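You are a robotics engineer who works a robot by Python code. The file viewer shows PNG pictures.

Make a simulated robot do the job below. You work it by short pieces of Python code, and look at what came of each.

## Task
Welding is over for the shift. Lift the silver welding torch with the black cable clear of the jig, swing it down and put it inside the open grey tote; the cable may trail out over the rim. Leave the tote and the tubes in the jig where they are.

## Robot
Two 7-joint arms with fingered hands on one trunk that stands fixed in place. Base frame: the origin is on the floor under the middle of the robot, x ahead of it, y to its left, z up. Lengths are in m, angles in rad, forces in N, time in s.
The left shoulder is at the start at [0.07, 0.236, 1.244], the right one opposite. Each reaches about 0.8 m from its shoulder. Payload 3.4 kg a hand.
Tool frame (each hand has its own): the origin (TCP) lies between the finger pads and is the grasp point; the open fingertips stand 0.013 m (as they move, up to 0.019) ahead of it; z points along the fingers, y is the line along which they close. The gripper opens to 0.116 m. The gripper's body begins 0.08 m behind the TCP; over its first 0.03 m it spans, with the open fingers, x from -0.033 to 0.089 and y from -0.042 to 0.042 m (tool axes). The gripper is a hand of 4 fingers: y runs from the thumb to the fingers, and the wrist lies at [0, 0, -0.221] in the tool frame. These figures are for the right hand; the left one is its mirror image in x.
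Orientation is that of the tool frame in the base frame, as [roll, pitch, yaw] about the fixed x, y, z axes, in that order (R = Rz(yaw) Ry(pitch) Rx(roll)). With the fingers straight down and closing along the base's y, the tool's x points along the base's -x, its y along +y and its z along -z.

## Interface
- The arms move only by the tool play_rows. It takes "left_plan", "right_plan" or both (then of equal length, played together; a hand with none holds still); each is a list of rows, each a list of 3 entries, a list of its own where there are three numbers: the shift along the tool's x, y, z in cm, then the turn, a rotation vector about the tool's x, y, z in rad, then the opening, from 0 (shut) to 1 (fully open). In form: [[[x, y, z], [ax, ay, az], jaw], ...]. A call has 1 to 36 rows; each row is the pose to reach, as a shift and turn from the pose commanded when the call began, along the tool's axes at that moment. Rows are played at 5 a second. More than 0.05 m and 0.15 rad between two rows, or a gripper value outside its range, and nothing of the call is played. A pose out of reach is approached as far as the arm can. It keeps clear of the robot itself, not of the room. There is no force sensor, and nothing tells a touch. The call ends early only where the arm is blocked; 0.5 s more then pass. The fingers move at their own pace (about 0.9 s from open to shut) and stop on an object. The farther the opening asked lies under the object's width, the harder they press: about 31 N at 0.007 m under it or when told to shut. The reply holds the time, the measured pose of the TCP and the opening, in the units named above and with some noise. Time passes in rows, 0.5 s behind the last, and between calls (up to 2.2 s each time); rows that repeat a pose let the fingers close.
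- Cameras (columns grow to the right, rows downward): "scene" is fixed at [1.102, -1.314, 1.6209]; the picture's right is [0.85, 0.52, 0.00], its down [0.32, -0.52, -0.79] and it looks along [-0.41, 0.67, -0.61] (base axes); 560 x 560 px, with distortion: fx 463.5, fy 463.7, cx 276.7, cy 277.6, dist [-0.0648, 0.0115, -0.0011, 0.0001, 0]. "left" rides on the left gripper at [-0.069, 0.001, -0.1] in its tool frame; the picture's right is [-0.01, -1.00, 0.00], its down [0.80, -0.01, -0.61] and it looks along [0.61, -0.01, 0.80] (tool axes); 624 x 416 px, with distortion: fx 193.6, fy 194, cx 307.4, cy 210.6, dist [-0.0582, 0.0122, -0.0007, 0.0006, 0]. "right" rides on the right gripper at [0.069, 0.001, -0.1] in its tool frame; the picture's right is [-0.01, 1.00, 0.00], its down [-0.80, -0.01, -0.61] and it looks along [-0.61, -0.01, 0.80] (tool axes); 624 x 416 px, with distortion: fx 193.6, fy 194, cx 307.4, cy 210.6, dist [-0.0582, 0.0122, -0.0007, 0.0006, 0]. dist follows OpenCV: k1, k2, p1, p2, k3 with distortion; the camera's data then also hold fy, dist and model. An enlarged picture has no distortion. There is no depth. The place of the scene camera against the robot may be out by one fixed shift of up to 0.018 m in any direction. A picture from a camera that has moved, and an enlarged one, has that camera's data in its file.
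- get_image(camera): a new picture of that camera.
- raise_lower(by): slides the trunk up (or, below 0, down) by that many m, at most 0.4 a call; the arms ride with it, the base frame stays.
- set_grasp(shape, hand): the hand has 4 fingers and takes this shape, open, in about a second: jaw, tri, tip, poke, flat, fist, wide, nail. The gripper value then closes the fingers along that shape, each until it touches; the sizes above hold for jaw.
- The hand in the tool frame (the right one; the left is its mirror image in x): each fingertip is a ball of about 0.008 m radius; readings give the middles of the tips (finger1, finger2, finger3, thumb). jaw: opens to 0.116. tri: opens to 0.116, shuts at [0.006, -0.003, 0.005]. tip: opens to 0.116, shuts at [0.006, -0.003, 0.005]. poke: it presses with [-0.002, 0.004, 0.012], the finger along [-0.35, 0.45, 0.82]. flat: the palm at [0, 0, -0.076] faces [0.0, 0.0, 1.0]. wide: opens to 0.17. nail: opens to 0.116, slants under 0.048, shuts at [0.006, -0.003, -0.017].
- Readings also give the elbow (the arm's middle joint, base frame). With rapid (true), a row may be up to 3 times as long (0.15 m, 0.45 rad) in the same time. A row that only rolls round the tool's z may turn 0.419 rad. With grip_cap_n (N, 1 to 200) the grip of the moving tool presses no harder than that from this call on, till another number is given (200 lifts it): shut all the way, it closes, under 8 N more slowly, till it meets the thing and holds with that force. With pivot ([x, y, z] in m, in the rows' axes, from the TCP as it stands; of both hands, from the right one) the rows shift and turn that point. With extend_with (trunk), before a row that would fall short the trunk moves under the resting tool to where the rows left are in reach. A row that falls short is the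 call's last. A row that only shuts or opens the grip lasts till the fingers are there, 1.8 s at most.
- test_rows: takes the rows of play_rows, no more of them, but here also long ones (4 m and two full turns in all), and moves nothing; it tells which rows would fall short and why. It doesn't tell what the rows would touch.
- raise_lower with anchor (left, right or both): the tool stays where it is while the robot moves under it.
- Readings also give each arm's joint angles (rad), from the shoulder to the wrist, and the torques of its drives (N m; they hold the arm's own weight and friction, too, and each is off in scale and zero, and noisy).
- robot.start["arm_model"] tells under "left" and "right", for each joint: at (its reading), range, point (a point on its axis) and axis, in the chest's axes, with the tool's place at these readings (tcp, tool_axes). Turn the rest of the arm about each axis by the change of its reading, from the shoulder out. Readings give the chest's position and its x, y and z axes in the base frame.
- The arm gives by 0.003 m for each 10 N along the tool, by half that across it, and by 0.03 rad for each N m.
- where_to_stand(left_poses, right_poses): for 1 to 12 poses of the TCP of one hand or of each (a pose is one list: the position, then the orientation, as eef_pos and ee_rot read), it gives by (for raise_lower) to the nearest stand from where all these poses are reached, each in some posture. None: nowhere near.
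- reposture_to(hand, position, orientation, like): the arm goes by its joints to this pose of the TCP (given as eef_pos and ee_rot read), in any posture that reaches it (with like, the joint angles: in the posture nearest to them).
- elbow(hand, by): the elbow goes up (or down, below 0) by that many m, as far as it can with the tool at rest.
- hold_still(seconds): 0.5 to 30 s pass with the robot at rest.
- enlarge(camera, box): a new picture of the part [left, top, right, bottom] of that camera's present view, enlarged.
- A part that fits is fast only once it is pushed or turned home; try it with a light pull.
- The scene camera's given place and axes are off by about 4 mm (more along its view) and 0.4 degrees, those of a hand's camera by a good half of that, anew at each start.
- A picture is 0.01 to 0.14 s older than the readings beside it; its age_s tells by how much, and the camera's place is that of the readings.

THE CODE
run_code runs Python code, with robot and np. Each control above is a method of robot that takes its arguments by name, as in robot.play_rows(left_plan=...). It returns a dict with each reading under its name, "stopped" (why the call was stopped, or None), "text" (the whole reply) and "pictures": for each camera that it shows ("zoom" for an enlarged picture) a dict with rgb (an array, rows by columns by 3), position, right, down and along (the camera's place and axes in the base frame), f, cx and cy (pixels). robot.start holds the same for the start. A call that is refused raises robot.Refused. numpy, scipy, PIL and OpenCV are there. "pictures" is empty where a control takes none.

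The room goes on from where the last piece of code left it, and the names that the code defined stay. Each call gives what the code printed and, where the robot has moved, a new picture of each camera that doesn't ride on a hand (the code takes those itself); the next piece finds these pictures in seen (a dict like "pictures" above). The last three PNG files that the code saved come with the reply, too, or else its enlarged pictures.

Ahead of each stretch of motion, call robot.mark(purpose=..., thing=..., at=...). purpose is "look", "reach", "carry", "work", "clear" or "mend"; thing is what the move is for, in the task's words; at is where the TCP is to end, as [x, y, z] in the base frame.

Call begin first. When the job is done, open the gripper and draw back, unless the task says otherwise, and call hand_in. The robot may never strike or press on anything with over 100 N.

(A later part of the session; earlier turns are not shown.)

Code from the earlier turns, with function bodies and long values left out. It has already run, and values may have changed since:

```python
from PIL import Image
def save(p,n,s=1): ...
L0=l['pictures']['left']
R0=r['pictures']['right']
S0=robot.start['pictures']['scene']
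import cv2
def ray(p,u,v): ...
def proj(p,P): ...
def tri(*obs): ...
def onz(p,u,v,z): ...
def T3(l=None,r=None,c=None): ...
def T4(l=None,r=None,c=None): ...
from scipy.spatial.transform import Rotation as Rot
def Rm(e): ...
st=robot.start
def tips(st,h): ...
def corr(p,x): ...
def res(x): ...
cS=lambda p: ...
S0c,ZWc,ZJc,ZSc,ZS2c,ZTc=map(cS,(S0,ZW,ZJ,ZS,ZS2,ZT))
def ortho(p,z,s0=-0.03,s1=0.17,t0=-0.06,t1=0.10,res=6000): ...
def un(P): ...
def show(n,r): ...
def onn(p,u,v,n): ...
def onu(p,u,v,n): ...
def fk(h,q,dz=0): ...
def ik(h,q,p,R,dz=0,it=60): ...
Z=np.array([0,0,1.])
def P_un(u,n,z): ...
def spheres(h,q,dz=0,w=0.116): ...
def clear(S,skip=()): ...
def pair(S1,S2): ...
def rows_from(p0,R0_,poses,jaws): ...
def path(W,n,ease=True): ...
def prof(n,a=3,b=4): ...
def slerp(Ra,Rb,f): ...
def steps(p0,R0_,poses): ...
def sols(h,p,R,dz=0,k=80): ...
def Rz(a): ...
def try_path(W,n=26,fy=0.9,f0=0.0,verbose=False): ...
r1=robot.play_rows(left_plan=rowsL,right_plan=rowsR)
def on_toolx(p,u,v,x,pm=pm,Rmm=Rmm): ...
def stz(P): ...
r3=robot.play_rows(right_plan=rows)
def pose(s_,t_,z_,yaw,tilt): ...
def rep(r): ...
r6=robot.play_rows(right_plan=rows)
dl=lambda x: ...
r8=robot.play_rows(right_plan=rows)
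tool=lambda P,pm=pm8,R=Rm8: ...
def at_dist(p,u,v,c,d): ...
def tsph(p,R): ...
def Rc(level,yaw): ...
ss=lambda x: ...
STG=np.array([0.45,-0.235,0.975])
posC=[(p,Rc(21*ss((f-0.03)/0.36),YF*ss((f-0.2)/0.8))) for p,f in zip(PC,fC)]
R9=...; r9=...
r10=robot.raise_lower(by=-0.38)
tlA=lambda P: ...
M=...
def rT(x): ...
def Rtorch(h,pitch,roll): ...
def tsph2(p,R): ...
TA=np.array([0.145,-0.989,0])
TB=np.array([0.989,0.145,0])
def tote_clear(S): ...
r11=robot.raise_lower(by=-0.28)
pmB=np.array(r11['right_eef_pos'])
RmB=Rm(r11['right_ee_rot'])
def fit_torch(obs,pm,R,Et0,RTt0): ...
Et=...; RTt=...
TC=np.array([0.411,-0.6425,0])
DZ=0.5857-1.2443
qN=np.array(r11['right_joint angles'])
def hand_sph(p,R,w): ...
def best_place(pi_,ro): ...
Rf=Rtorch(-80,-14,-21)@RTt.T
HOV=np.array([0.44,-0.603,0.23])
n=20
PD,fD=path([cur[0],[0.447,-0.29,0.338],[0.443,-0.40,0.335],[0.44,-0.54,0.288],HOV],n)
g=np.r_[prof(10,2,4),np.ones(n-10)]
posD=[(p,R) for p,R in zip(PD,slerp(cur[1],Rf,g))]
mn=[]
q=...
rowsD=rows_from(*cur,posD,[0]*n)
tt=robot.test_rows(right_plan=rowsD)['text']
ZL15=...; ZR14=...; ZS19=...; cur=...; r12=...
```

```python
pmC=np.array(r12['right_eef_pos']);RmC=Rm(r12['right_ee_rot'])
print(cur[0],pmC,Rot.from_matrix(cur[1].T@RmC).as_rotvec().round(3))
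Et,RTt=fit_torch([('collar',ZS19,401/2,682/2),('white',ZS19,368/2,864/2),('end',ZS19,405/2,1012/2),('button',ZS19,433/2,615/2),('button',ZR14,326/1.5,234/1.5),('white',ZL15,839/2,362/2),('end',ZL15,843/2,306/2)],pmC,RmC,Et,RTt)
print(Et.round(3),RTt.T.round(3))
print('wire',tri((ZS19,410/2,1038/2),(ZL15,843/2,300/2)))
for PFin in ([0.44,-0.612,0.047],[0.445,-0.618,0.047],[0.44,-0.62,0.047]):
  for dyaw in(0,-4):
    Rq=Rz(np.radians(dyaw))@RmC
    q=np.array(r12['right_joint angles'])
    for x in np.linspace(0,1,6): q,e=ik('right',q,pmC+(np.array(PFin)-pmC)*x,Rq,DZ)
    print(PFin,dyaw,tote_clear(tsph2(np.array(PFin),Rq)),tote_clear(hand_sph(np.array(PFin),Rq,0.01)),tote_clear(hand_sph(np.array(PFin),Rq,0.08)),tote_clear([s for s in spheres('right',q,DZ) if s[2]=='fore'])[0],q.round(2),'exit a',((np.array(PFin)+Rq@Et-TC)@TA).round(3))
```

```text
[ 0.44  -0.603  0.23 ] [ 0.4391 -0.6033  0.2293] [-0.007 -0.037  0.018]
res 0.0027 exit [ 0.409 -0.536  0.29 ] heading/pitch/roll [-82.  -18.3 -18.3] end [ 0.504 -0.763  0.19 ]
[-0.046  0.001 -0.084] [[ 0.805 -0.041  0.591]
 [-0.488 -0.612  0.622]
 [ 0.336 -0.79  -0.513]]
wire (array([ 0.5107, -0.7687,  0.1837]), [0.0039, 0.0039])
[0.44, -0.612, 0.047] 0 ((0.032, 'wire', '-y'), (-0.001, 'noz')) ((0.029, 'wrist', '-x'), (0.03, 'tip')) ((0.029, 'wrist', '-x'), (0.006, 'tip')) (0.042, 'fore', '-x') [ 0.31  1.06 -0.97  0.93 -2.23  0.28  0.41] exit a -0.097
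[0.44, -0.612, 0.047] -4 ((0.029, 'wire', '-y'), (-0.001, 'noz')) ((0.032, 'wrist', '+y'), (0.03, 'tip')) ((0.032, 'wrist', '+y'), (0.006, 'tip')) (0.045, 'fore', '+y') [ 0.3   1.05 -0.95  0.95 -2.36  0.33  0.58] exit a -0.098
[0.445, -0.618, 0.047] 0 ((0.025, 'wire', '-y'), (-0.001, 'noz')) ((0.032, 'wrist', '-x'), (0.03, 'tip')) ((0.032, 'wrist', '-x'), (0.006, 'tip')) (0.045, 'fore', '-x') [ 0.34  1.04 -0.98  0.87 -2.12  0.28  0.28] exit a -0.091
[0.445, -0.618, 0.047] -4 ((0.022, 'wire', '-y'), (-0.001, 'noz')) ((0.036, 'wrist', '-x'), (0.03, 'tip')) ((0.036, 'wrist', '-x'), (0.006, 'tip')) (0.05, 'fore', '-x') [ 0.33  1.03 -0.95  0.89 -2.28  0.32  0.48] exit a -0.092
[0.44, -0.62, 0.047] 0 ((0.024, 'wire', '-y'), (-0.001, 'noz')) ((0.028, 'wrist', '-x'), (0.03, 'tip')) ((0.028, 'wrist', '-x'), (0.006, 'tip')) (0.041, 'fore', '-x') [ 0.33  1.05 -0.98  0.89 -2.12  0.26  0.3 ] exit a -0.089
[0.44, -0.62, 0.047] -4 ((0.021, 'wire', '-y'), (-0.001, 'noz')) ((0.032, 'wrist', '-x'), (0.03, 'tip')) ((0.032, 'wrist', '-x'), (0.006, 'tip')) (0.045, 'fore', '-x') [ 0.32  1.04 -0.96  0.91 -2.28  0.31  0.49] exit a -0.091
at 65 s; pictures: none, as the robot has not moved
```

```python
hdv=RmC@RTt[:,0];hdv[2]=0;hdv/=np.linalg.norm(hdv);sd=np.cross(Z,hdv)
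dR=lambda e,ro,yw:Rz(np.radians(yw))@Rot.from_rotvec(-sd*np.radians(e)).as_matrix()@Rot.from_rotvec(hdv*np.radians(ro)).as_matrix()
out=[]
for e in(5,):
  for ro in(0,-3,-6):
    for yw in(-3,0,3,6):
        Rq=dR(e,ro,yw)@RmC
        z0=0.009-min(tote_clear(tsph2(np.zeros(3),Rq))[1][0],tote_clear(hand_sph(np.zeros(3),Rq,0.01))[1][0])
        for x in np.arange(0.42,0.465,0.005):
            for y in np.arange(-0.635,-0.60,0.005):
                pf=np.array([x,y,z0]);c1=tote_clear(tsph2(pf,Rq))[0];c2=tote_clear(hand_sph(pf,Rq,0.08))[0]
                out.append((min(c1[0],c2[0])-0.3*z0,e,ro,yw,pf.round(3).tolist(),c1,c2))
b=max(out);print(b)
_,e_,ro_,yw_,PFin,_,_=b;PFin=np.array(PFin);Dq=dR(e_,ro_,yw_)
n=12;f=prof(n,2,6)
offp=pmC-cur[0]
posE=[(cur[0]+(PFin-offp-cur[0])*np.array([min(1,x*1.6),min(1,x*1.6),x]),R@cur[1]) for x,R in zip(f,slerp(np.eye(3),Dq,f*1.4))]
print(steps(*cur,posE))
rowsE=rows_from(*cur,posE,[0]*n)
tt=robot.test_rows(right_plan=rowsE)['text'];print(tt)
if tt.startswith('every row') and min(b[5][0],b[6][0])>0.015:
    robot.mark(purpose='carry',thing='silver welding torch',at=PFin.tolist())
    r13=robot.play_rows(right_plan=rowsE);cur=posE[-1];rep(r13)
    R13=robot.get_image(camera='right')['pictures']['right'];save(R13,'r1.png',1.5)
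    ZS20=cS(robot.enlarge(camera='scene',box=[135,365,285,525])['pictures']['zoom']);save(ZS20,'zs.png',2)
    ZL16=robot.enlarge(camera='left',box=[220,130,380,250])['pictures']['zoom'];save(ZL16,'zl.png',2)
```

```text
(0.0172, 5, -6, 6, [0.44, -0.615, 0.046], (0.031, 'wire', '-y'), (0.033, 'wrist', '+y'))
(np.float64(0.021935602641945044), 0.028169615868820972)
every row is in reach
right fingertips at the last pose, as now bent (base frame): [[0.433, -0.632, 0.052], [0.442, -0.595, 0.046], [0.454, -0.596, 0.045], [0.444, -0.631, 0.058]]
time_s: 67.6
right_eef_pos: [0.4363, -0.6292, 0.0673]
right_ee_rot: [-2.718, -0.394, -1.598]
right_grip_width: 0.0195
right_fingertips: [[0.0189, 0.0084, -0.0004], [-0.0188, 0.0015, -0.0052], [-0.0192, -0.0125, -0.0002], [0.0195, -0.0052, -0.0027]]
right_joint angles: [0.368, 1.124, -1.03, 1.014, -2.353, 0.424, 0.309]
right_joint torques: [2.08, 5.17, -0.66, -0.53, -3.32, -0.22, -1.83]
right_elbow: [0.1329, -0.4717, 0.46]
right joints allow a turn about the tool's z of: [3.491, -4.538]
trunk travel left (down, up): [-0.091, 0.849]
stopped None stz [ 0.3329 -0.6984  0.0673]
at 68 s; pictures: scene, r1.png, zs.png, zl.png
```

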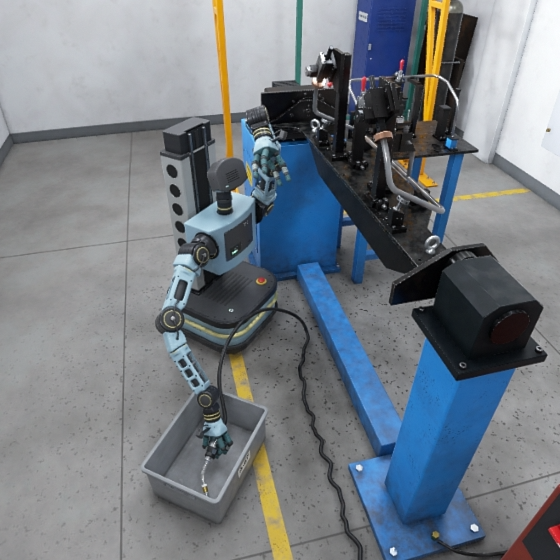

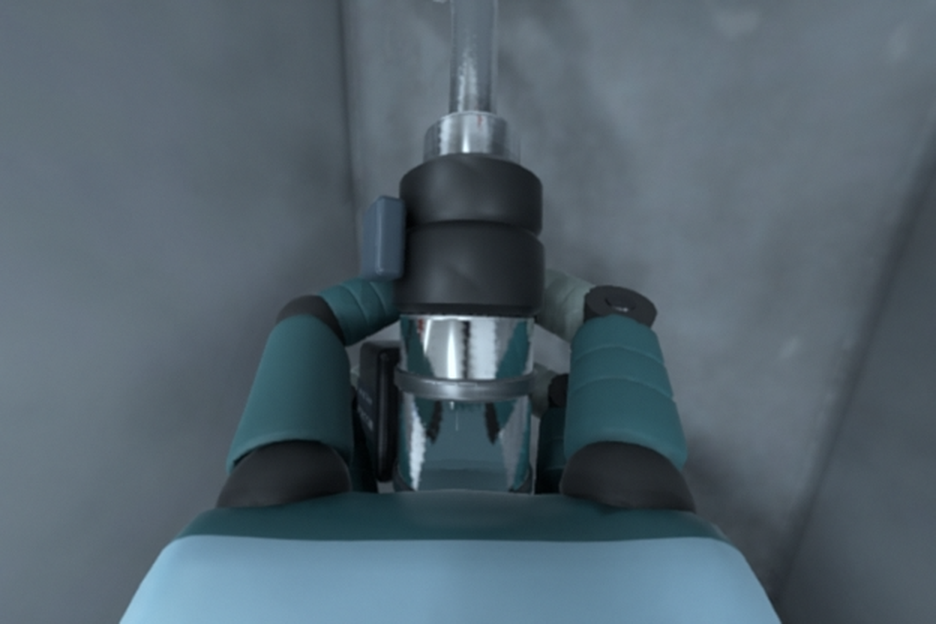

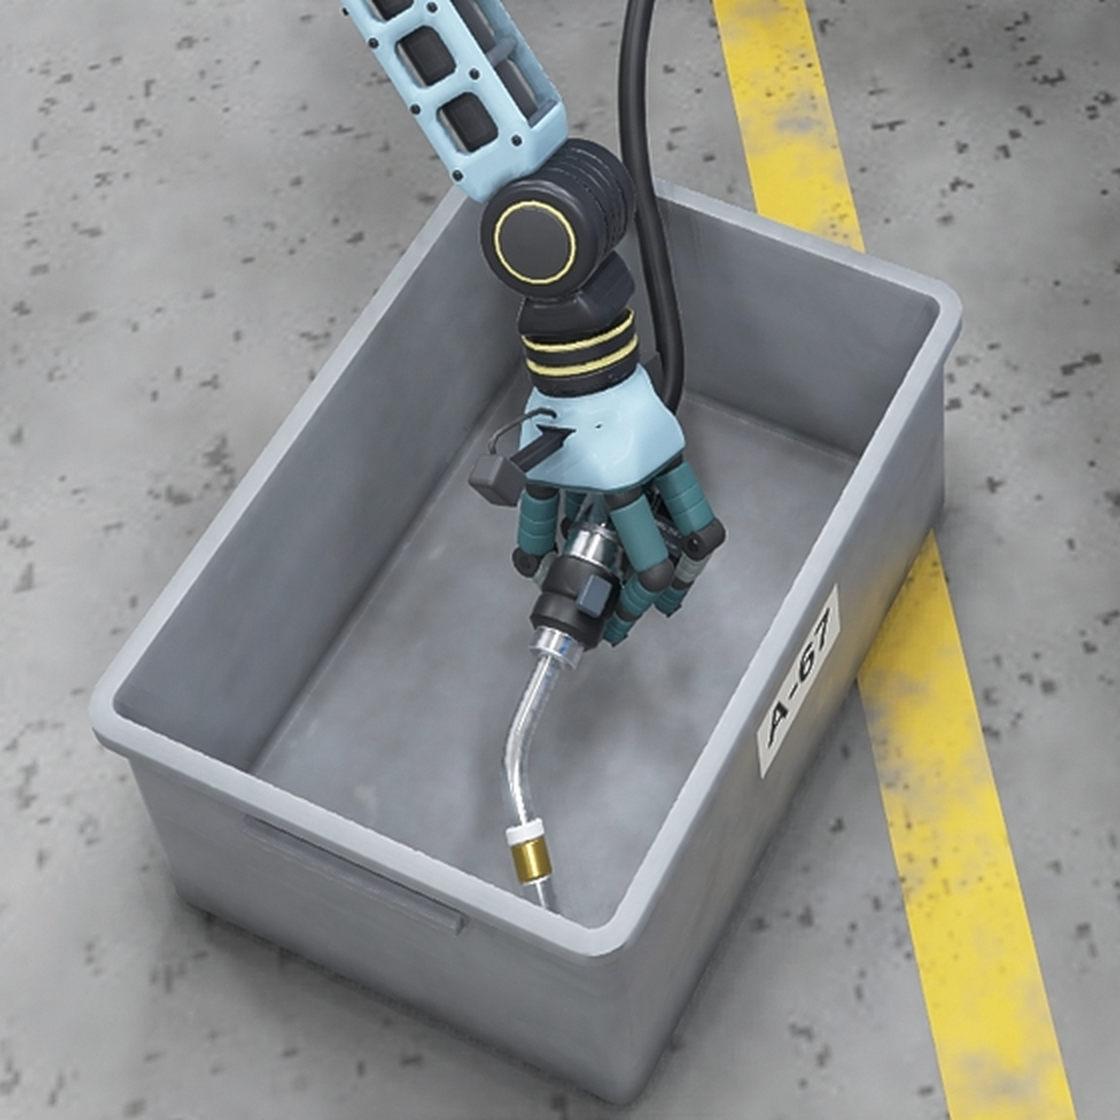

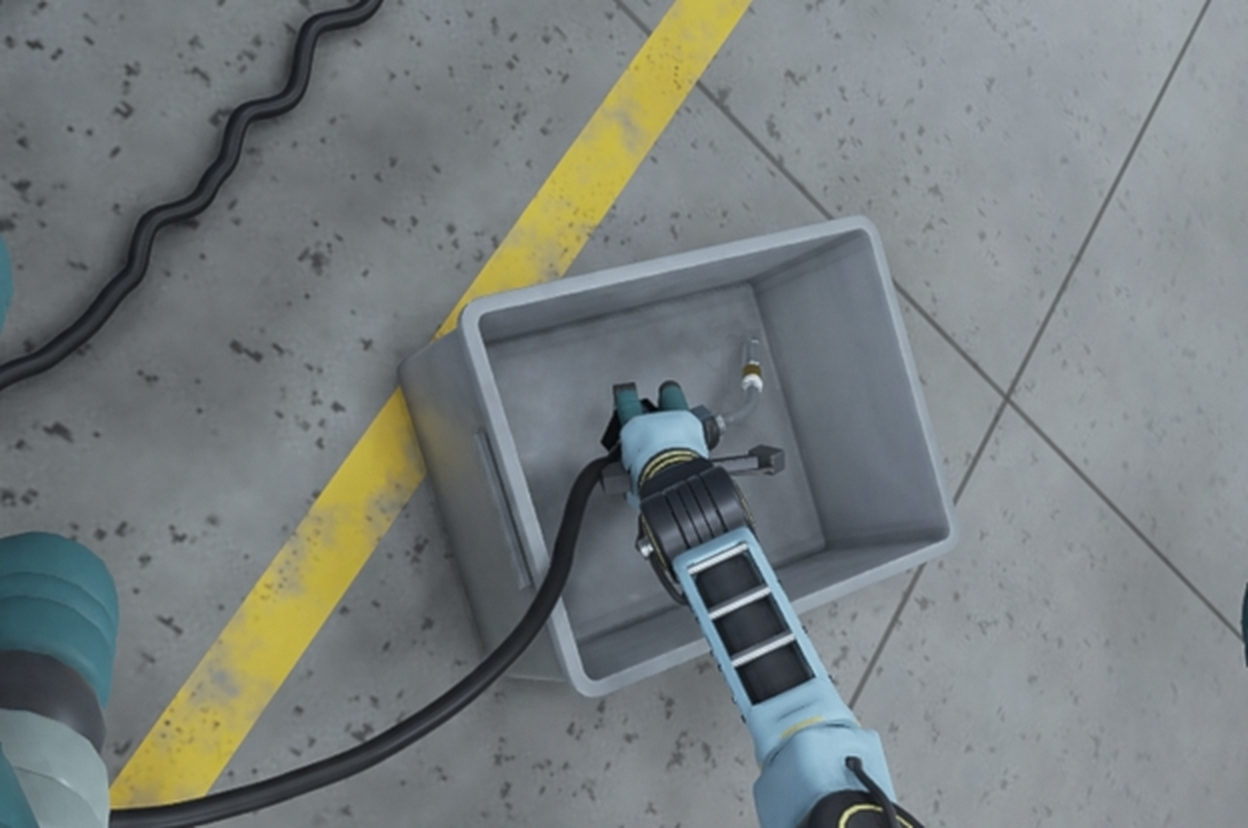

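```python
pmD=np.array(r13['right_eef_pos']);RmD=Rm(r13['right_ee_rot'])
print('cmd',cur[0].round(4),'meas',pmD,'diff tool',(cur[1].T@(pmD-cur[0])).round(4),'rot tool',Rot.from_matrix(cur[1].T@RmD).as_rotvec().round(3),'rot world',Rot.from_matrix(RmD@cur[1].T).as_rotvec().round(3))
print(r13['chest position'],r13['chest axes'])
qD=np.array(r13['right_joint angles']);p_,R_,P_,AX_=fk('right',qD,DZ);print(p_.round(4),'wrist',P_[5].round(3),tote_clear(spheres('right',qD,DZ,w=0.01)))
Et2,RTt2=fit_torch([('collar',ZS20,553/2,657/2),('white',ZS20,524/2,831/2),('button',ZS20,594/2,596/2),('button',R13,376/1.5,237/1.5),('white',ZL16,752/2,383/2),('end',ZL16,753/2,341/2),('exit',ZL16,612/2,460/2)],pmD,RmD,Et,RTt)
print(Et2.round(3),RTt2.T.round(3))
# gravity model from earlier readings
def grav_cols(q):
    p,R,P,AX=fk('right',q);cols=[]
    pts_=[((P[1]+P[3])/2,3),(P[3],3),((P[3]+P[5])/2,5),(P[5],5),(p-0.1*R[:,2],7)]
    for c,k in pts_: cols.append([np.cross(c-P[i],[0,0,9.81])@AX[i] if i<k else 0 for i in range(7)])
    return np.array(cols).T
un_=[st,r1,r3,r6]
G=np.vstack([grav_cols(r['right_joint angles']) for r in un_]);T_=np.concatenate([r['right_joint torques'] for r in un_])
from scipy.optimize import nnls
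m_,rs=nnls(G,T_);print(m_.round(2),rs)
for nm,r in[('r8',r8),('r9',r9),('r10',r10),('r11',r11),('r12',r12),('r13',r13)]:
    q=np.array(r['right_joint angles']);p,R,P,AX=fk('right',q);J=np.vstack([np.cross(AX,p-P).T,AX.T])
    te=grav_cols(q)@m_-np.array(r['right_joint torques']);Wt=np.array([1,1,1,1,3,3,3.])
    w,*_=np.linalg.lstsq(J.T*Wt[:,None],te*Wt,rcond=None);print(nm,'F',w[:3].round(1),'M',w[3:].round(2),'res',(J.T@w-te).round(1))
```

```text
cmd [ 0.4409 -0.6147  0.0467] meas [ 0.4363 -0.6292  0.0673] diff tool [ 0.0212 -0.0042 -0.0138] rot tool [-0.037 -0.004 -0.093] rot world [-0.033  0.068  0.065]
[-0.0003, -0.0009, 0.5846] [[1.0, 0.0, -0.0006], [0.0, 1.0, 0.0009], [0.0006, -0.0009, 1.0]]
[ 0.4365 -0.6291  0.069 ] wrist [ 0.348 -0.549  0.256] ((0.051, 'wrist', '+y'), (0.044, 'tip'))
res 0.0032 exit [ 0.406 -0.56   0.122] heading/pitch/roll [-78.  -13.1 -40.9] end [ 0.505 -0.786  0.022]
[-0.042 -0.002 -0.084] [[ 0.787  0.026  0.616]
 [-0.542 -0.446  0.712]
 [ 0.294 -0.895 -0.337]]
[2.97 0.   1.11 0.08 0.67] 3.904226369636073
r8 F [ 9.9  2.8 -8.8] M [-0.47  1.99  0.62] res [-0.2 -0.1  0.2 -0.  -0.   0.  -0. ]
r9 F [ 2.9 -1.4 -8.3] M [0.45 0.62 0.82] res [ 0.6  0.4 -0.8 -0.   0.  -0.   0. ]
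r10 F [ 4.9 -0.1 -3.9] M [0.43 1.   0.43] res [ 0.5  0.3 -0.6 -0.   0.  -0.   0. ]
r11 F [ 4.3 -2.6 -2.3] M [1.38 1.35 0.58] res [ 0.3  0.2 -0.4 -0.   0.  -0.   0. ]
r12 F [10.3 -1.7 -5.8] M [ 2.37  2.61 -0.36] res [ 0.5 -0.  -0.4 -0.  -0.   0.  -0. ]
r13 F [-1.  -5.  16.4] M [ 6.39  2.19 -0.11] res [ 0.2  0.1 -0.4 -0.   0.  -0.   0. ]
at 68 s; pictures: none, as the robot has not moved
```

```python
def tcp_from_cam(p,ref=(R9,r9)):
    C=lambda p:np.c_[p['right'],p['down'],p['along']]
    Rr=Rm(ref[1]['right_ee_rot']);Rct=C(ref[0]).T@Rr;tct=C(ref[0]).T@(np.array(ref[1]['right_eef_pos'])-ref[0]['position'])
    return p['position']+C(p)@tct,C(p)@Rct
g_=robot.get_image(camera='right');print(g_['text']);R14=g_['pictures']['right']
for p in(R13,R14):
    a,b=tcp_from_cam(p);print(a.round(4),Rot.from_matrix(cur[1].T@b).as_rotvec().round(3))
qc,e=ik('right',qD,cur[0],cur[1],DZ);print('joint diff meas-cmd',(qD-qc).round(3))
print(robot.test_rows(right_plan=[[[0,0,0],[0,0,0],0]])['text']);print(tips(r13,'right').round(3))
ZS21=cS(robot.enlarge(camera='scene',box=[170,280,330,470])['pictures']['zoom']);save(ZS21,'zs.png',2)
ZL17=robot.enlarge(camera='left',box=[270,170,340,220])['pictures']['zoom'];save(ZL17,'zl.png',2)
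```

```text
taken
[ 0.4347 -0.6282  0.0682] [-0.038 -0.005 -0.092]
[ 0.4347 -0.6282  0.0682] [-0.038 -0.005 -0.092]
joint diff meas-cmd [ 0.038  0.084 -0.045  0.062  0.146  0.051 -0.183]
every row is in reach
right fingertips at the last pose, as now bent (base frame): [[0.431, -0.633, 0.049], [0.44, -0.595, 0.044], [0.454, -0.596, 0.045], [0.443, -0.631, 0.057]]
[[ 0.428 -0.648  0.072]
 [ 0.433 -0.61   0.064]
 [ 0.448 -0.61   0.065]
 [ 0.439 -0.646  0.079]]
at 68 s; pictures: scene, zs.png, zl.png
```

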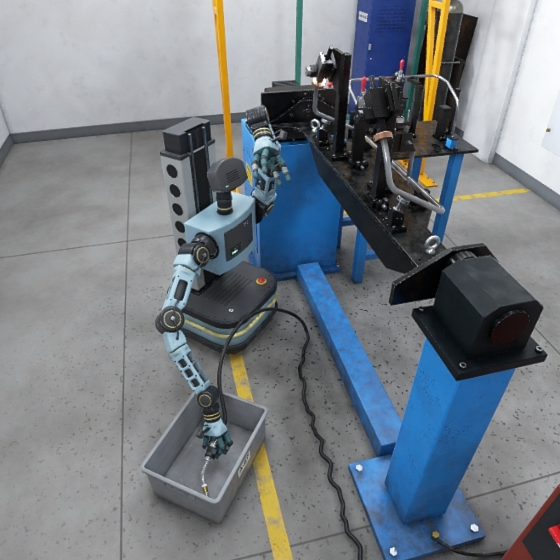

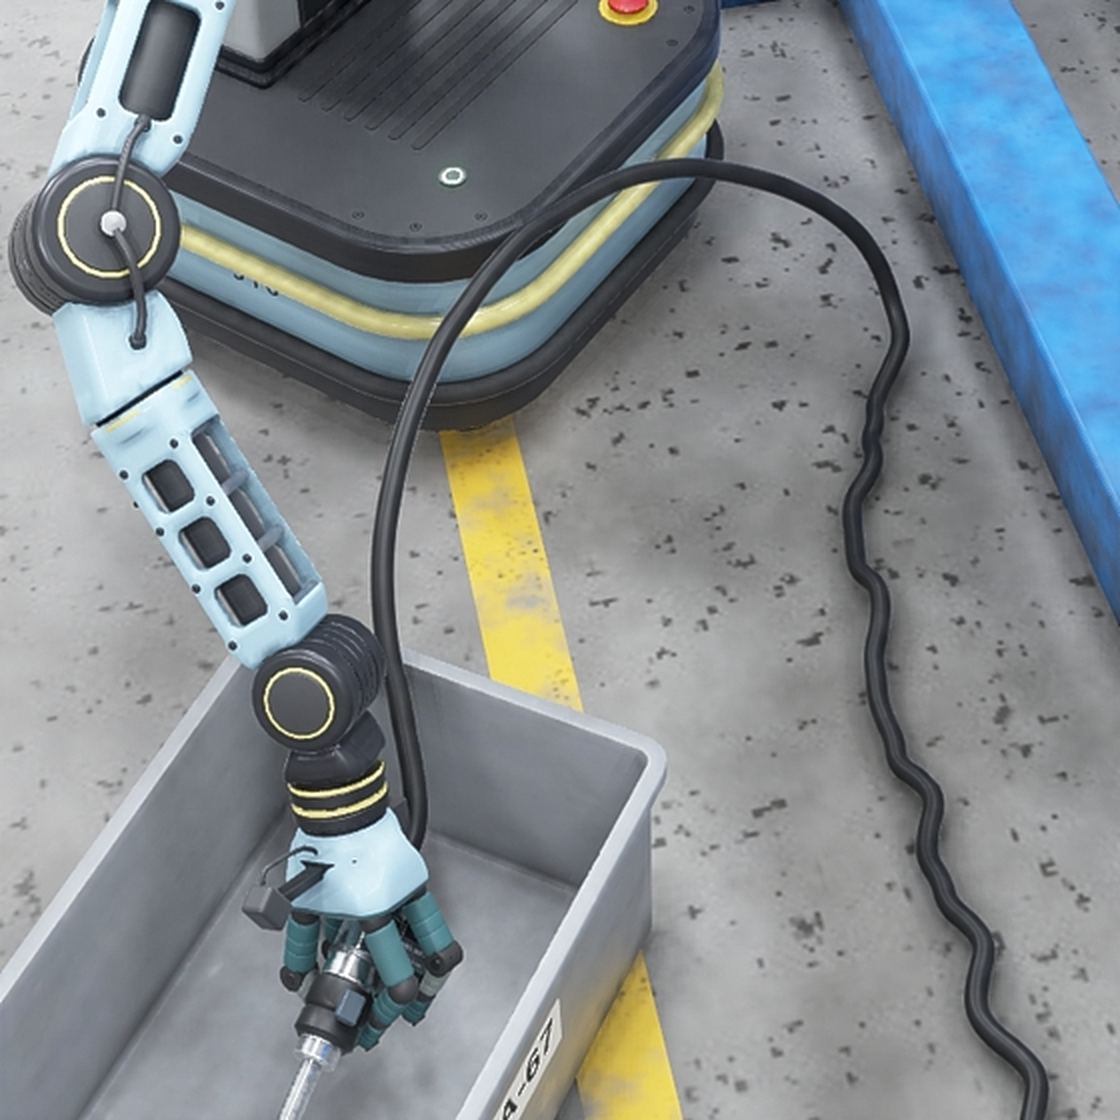

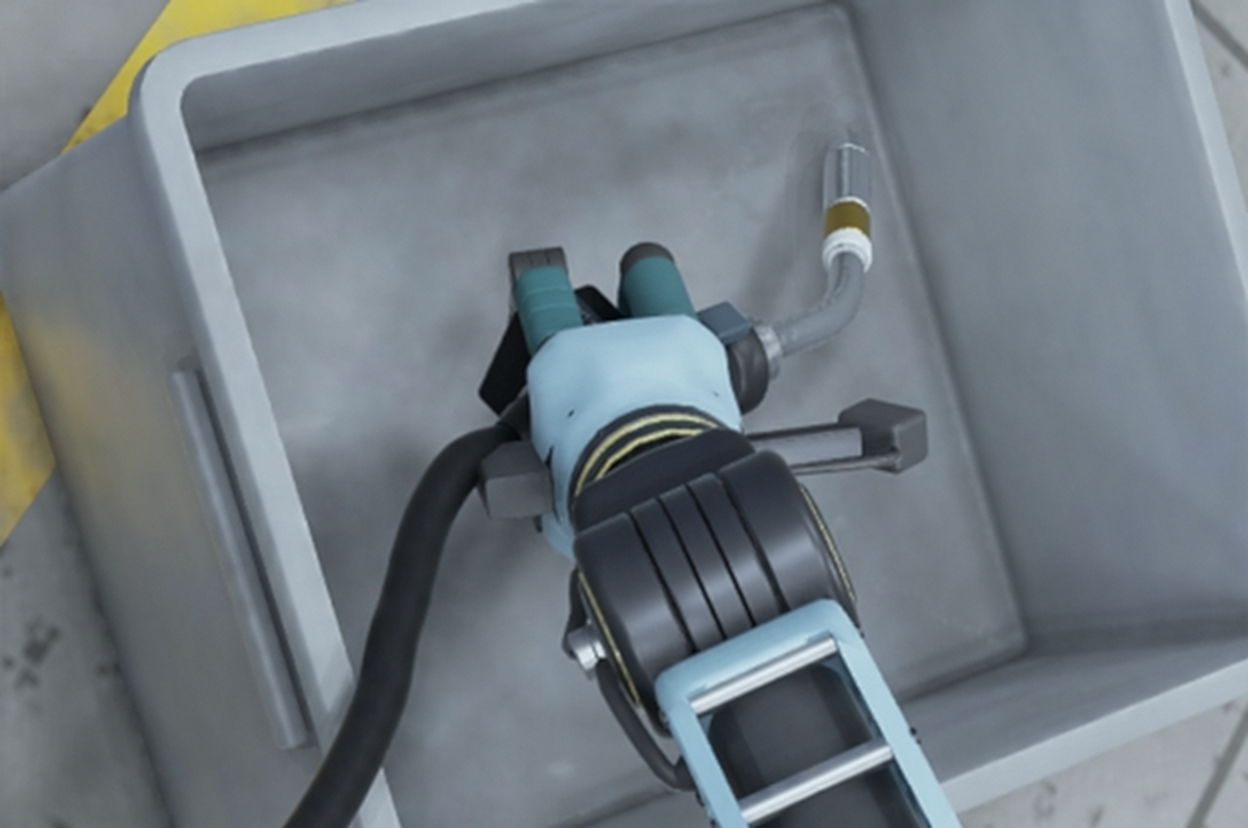

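```python
te=grav_cols(qD)@m_-np.array(r13['right_joint torques']);print('te',te.round(2))
p,R,P,AX=fk('right',qD,DZ)
Wt=np.array([1,1,1,1,2.5,2.5,3.])
for nm,c,k in[('exit',p+R@Et2,7),('nozzle',p+R@(Et2+RTt2@np.array(M['end'])),7),('box',p+R@np.array([-0.06,0,-0.11]),7),('cam',p+R@np.array([0.08,0,-0.1]),7),('rim',np.array([0.36,-0.455,0.19]),7)]:
    J=np.cross(AX,c-P);F,*_=np.linalg.lstsq(J*Wt[:,None],te*Wt,rcond=None);print(nm,c.round(3),F.round(1),(J@F-te).round(1))
for nm,r,Rc_ in[('r9',r9,posC[-1][1]),('r10',r10,posC[-1][1]),('r11',r11,posC[-1][1]),('r12',r12,posD[-1][1])]:
    print(nm,'moment world from deflection',(Rot.from_matrix(Rm(r['right_ee_rot'])@Rc_.T).as_rotvec()/0.03).round(2))
Lf=robot.enlarge(camera='left',box=[150,110,390,290])['pictures']['zoom'];save(Lf,'zl.png',2)
def match(pa,ca,pb,cb):
    cb=np.array(cb,float);d=np.r_[0,np.cumsum(np.linalg.norm(np.diff(cb,axis=0),axis=1))];x=np.linspace(0,d[-1],150);cbi=np.c_[np.interp(x,d,cb[:,0]),np.interp(x,d,cb[:,1])]
    out=[]
    for u,v in ca:
        rs=[tri((pa,u/2,v/2),(pb,a/2,b/2)) for a,b in cbi];j=int(np.argmin([r[1][0] for r in rs]));out.append(rs[j][0]);print((u,v),rs[j],j)
    return np.array(out)
cs_=[(412,845),(417,800),(406,730),(393,660),(381,580),(390,490),(420,390),(465,305),(540,225),(620,180),(700,168),(800,195),(870,255),(900,340)]
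cl_=[(612,458),(588,478),(572,520),(560,565),(535,618),(480,680),(400,738),(300,783),(200,812),(110,820)]
cab=match(ZS21,cs_[:9],ZL16,cl_)
print(onz(ZS21,450,170,0.008))
```

```text
te [3.05 3.22 3.89 0.4  3.28 0.03 1.83]
exit [ 0.406 -0.56   0.124] [-8.7  8.7 23.7] [ 0.9  0.2 -1.   2.1 -2.9 -0.6 -1.7]
nozzle [ 0.505 -0.786  0.023] [-13.2  13.8  17.2] [-3.  -1.2 -3.6  0.9 -3.3  1.  -1.5]
box [ 0.394 -0.534  0.139] [-4.5  5.8 20.7] [ 1.6 -0.1 -0.4  1.8 -2.7 -0.8 -1.6]
cam [ 0.395 -0.667  0.184] [-11.9  10.3  14.6] [-3.1 -0.6 -3.5 -0.  -3.4  0.8 -1.5]
rim [ 0.36  -0.455  0.19 ] [ 4.8  0.  14.7] [ 3.1 -0.6  0.7  0.7 -1.9 -0.6 -0.7]
r9 moment world from deflection [-0.23 -0.1   0.05]
r10 moment world from deflection [ 0.48 -0.21  0.08]
r11 moment world from deflection [1.08 0.06 0.03]
r12 moment world from deflection [ 1.37 -0.06  0.09]
(412, 845) (array([ 0.1333, -0.2369, -0.4654]), [0.0001, 0.0001]) 145
(417, 800) (array([ 0.1421, -0.2331, -0.3973]), [0.0004, 0.0004]) 144
(406, 730) (array([ 0.3769, -0.5004,  0.174 ]), [0.0004, 0.0004]) 12
(393, 660) (array([ 0.1729, -0.2782, -0.135 ]), [0.0003, 0.0003]) 122
(381, 580) (array([ 0.316 , -0.4402,  0.2202]), [0.0, 0.0]) 34
(390, 490) (array([ 0.3002, -0.4044,  0.2635]), [0.0, 0.0]) 42
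(420, 390) (array([ 0.235 , -0.2884,  0.2174]), [0.0001, 0.0001]) 93
(465, 305) (array([ 0.3381, -0.3593,  0.4144]), [0.0, 0.0]) 27
(540, 225) (array([ 0.2406, -0.1449,  0.2646]), [0.0001, 0.0001]) 147
[0.4086 0.119  0.008 ]
at 68 s; pictures: zl.png
```

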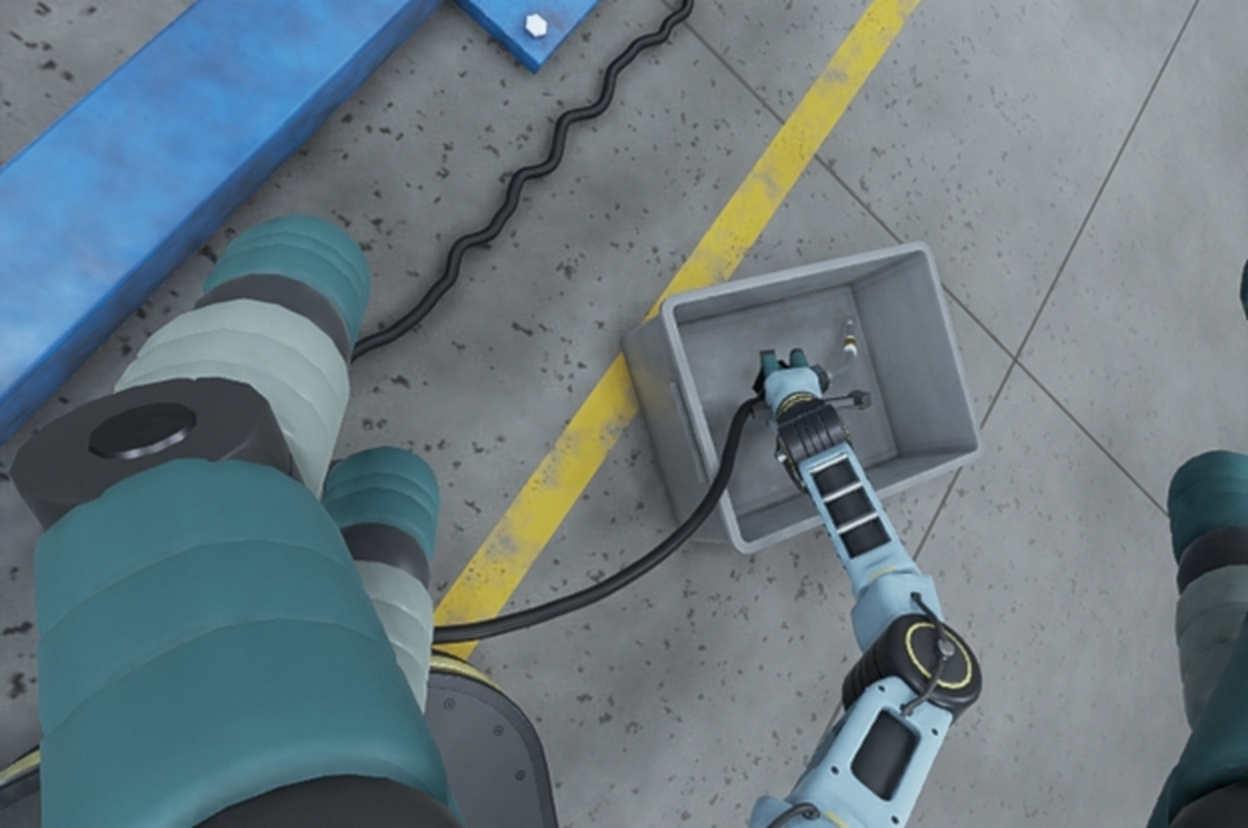

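```python
def zoomarr(p,box,k,name):
    x0,y0,x1,y1=box;im=cv2.resize(p['rgb'][y0:y1,x0:x1],None,fx=k,fy=k,interpolation=cv2.INTER_CUBIC)
    for x in range((x0//20+1)*20,x1,20):
        X=int((x-x0+0.5)*k);cv2.line(im,(X,0),(X,8),(255,0,0),1);cv2.putText(im,str(x),(X-12,20),0,0.4,(255,0,0))
    for y in range((y0//20+1)*20,y1,20):
        Y=int((y-y0+0.5)*k);cv2.line(im,(0,Y),(8,Y),(255,0,0),1);cv2.putText(im,str(y),(10,Y+4),0,0.4,(255,0,0))
    return im
a=zoomarr(S0,(265,280,355,480),5,'');b=zoomarr(r9['pictures']['scene'] if 'scene' in r9['pictures'] else S0,(265,280,355,480),5,'');c=zoomarr(seen['scene'],(265,280,355,480),5,'')
print([list(r['pictures'].keys()) for r in(r9,r10,r11,r12,r13)])
Image.fromarray(np.hstack([a,b,c])).save('c1.png')
Image.fromarray(zoomarr(R0,(300,60,600,180),4,'')).save('c2.png')
Image.fromarray(zoomarr(L0,(210,0,430,210),4,'')).save('c3.png')
```

```text
[[], [], [], [], []]
at 68 s; pictures: c1.png, c2.png, c3.png
```

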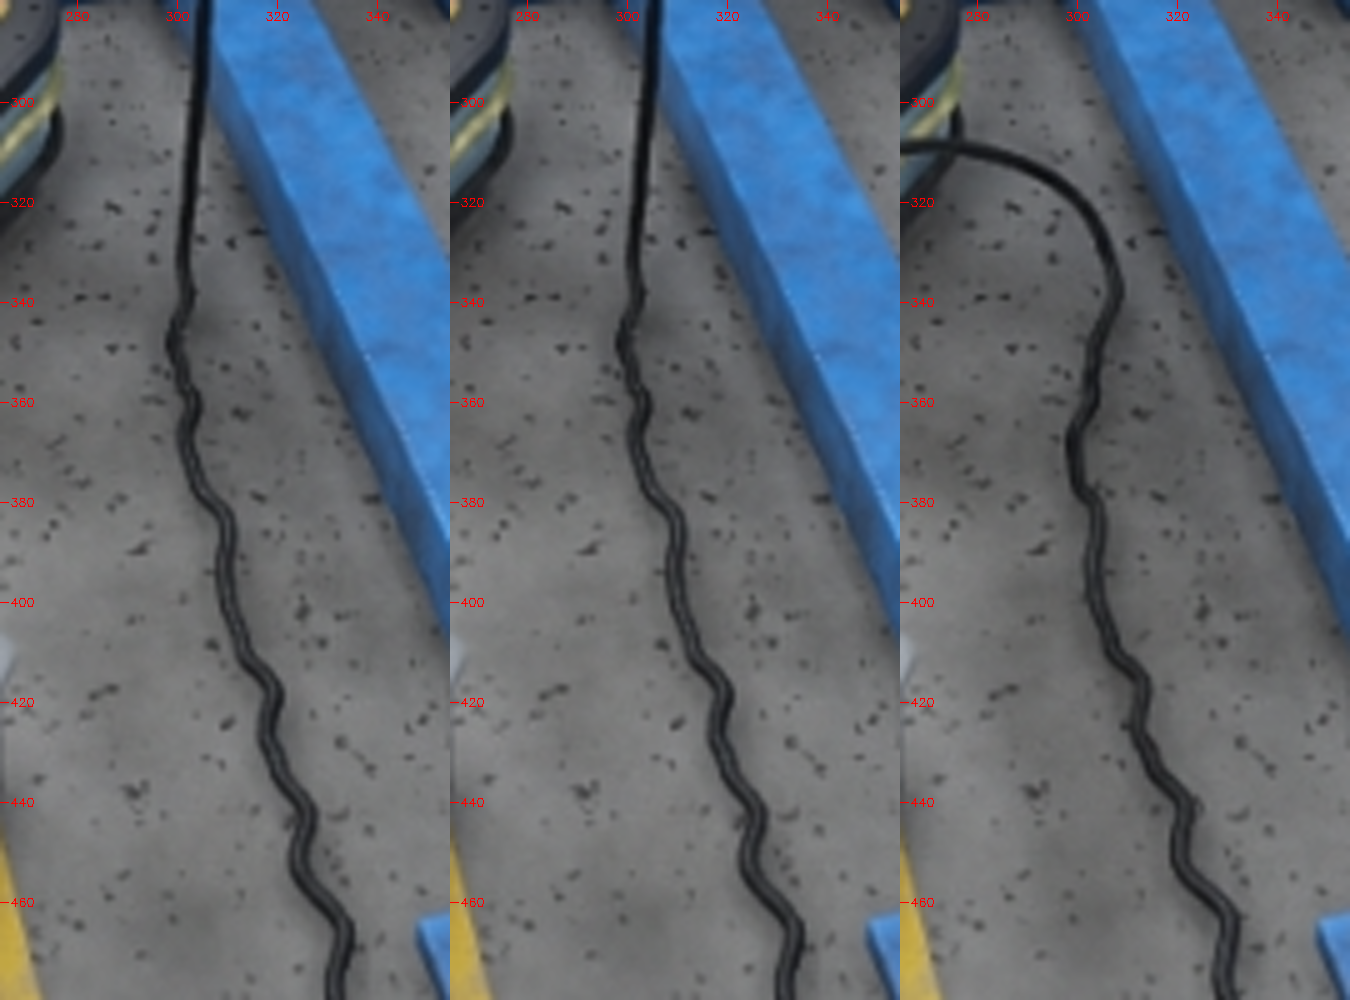

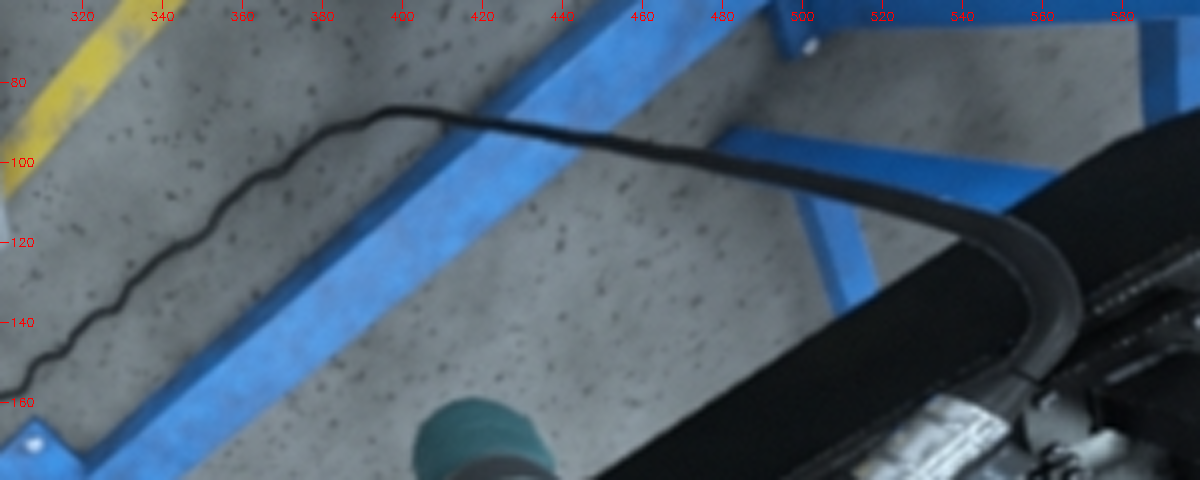

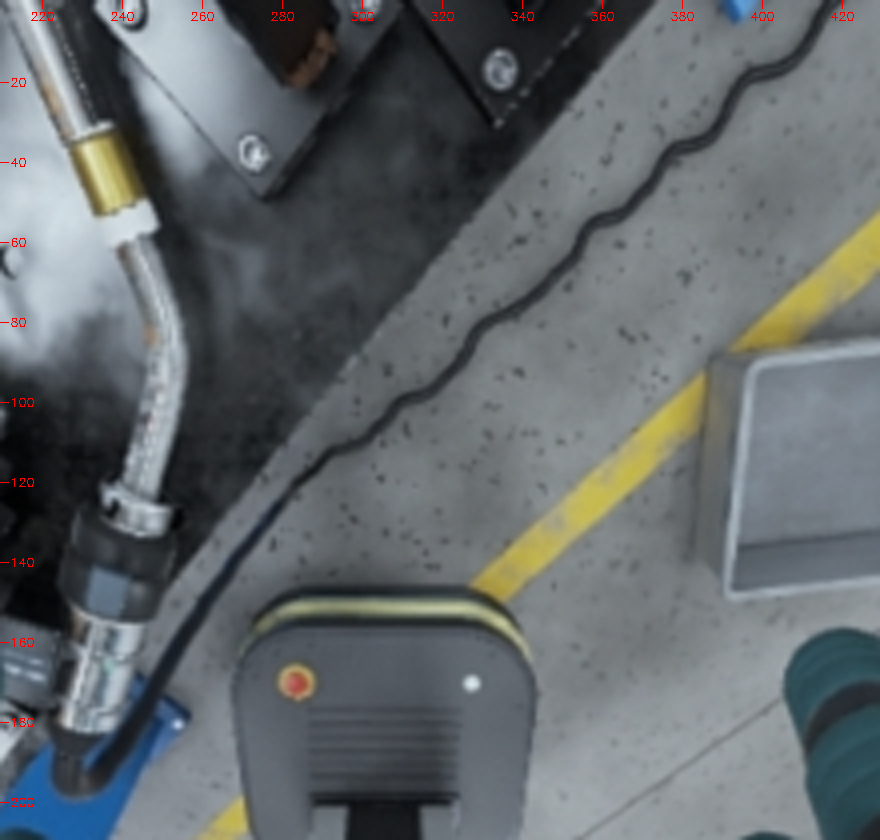

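```python
def match2(pa,ca,pb,cb,k=200):
    cb=np.array(cb,float);d=np.r_[0,np.cumsum(np.linalg.norm(np.diff(cb,axis=0),axis=1))];x=np.linspace(0,d[-1],k);cbi=np.c_[np.interp(x,d,cb[:,0]),np.interp(x,d,cb[:,1])]
    out=[]
    for u,v in ca:
        rs=[tri((pa,u,v),(pb,a,b)) for a,b in cbi];j=int(np.argmin([r[1][0] for r in rs]));out.append(rs[j][0]);print((round(u),round(v)),rs[j],j)
    return np.array(out)
rc=[(556,154),(562,143),(563,132),(557,122),(545,114.5),(520,108),(500,104),(470,98.5),(440,94),(415,89.5),(400,87),(394,88)]
a1=match2(ZSc,[(u/1.6,v/1.6) for u,v in[(165,354),(135,378),(108,420),(88,480),(72,580),(60,720),(54,880)]],R0,rc)
a2=match2(ZWc,[(u/2,v/2) for u,v in[(558,780),(552,880),(546,1000),(539,1110)]],R0,rc)
a3=match2(S0c,[(303,310),(301.3,330),(302,339)],R0,rc)
print([onz(S0c,u,v,0.008) for u,v in[(299,347),(303,361),(301,368),(310,385),(309,396),(319,418),(318,426),(326,443),(324,451),(333,467),(345,520)]])
```

```text
(103, 221) (array([0.4049, 0.152 , 0.9152]), [0.0001, 0.0001]) 12
(84, 236) (array([0.3886, 0.16  , 0.8982]), [0.0002, 0.0002]) 22
(68, 262) (array([0.3755, 0.1643, 0.8755]), [0.0005, 0.0005]) 32
(55, 300) (array([0.3668, 0.1676, 0.8467]), [0.0001, 0.0001]) 43
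(45, 362) (array([0.3616, 0.1682, 0.8005]), [0.0002, 0.0002]) 61
(38, 450) (array([0.36  , 0.1674, 0.7356]), [0.0003, 0.0003]) 83
(34, 550) (array([0.3609, 0.168 , 0.6579]), [0.0004, 0.0004]) 104
(279, 390) (array([0.3599, 0.165 , 0.6884]), [0.0, 0.0]) 97
(276, 440) (array([0.3617, 0.1593, 0.5618]), [0.0004, 0.0004]) 127
(273, 500) (array([0.3666, 0.1505, 0.3982]), [0.0007, 0.0007]) 155
(270, 555) (array([0.3689, 0.1434, 0.2316]), [0.0006, 0.0006]) 175
(303, 310) (array([0.3679, 0.1314, 0.1641]), [0.001, 0.001]) 183
(301, 330) (array([0.3721, 0.1135, 0.0508]), [0.0004, 0.0004]) 195
(302, 339) (array([ 0.3797,  0.1122, -0.0047]), [0.0002, 0.0002]) 199
[array([0.3988, 0.0475, 0.008 ]), array([ 0.4573, -0.0192,  0.008 ]), array([ 0.47  , -0.0605,  0.008 ]), array([ 0.5504, -0.1243,  0.008 ]), array([ 0.5748, -0.1785,  0.008 ]), array([ 0.6622, -0.2544,  0.008 ]), array([ 0.6764, -0.2902,  0.008 ]), array([ 0.7387, -0.3423,  0.008 ]), array([ 0.7479, -0.3772,  0.008 ]), array([ 0.8068, -0.4191,  0.008 ]), array([ 0.9294, -0.5746,  0.008 ])]
at 68 s; pictures: none, as the robot has not moved
```

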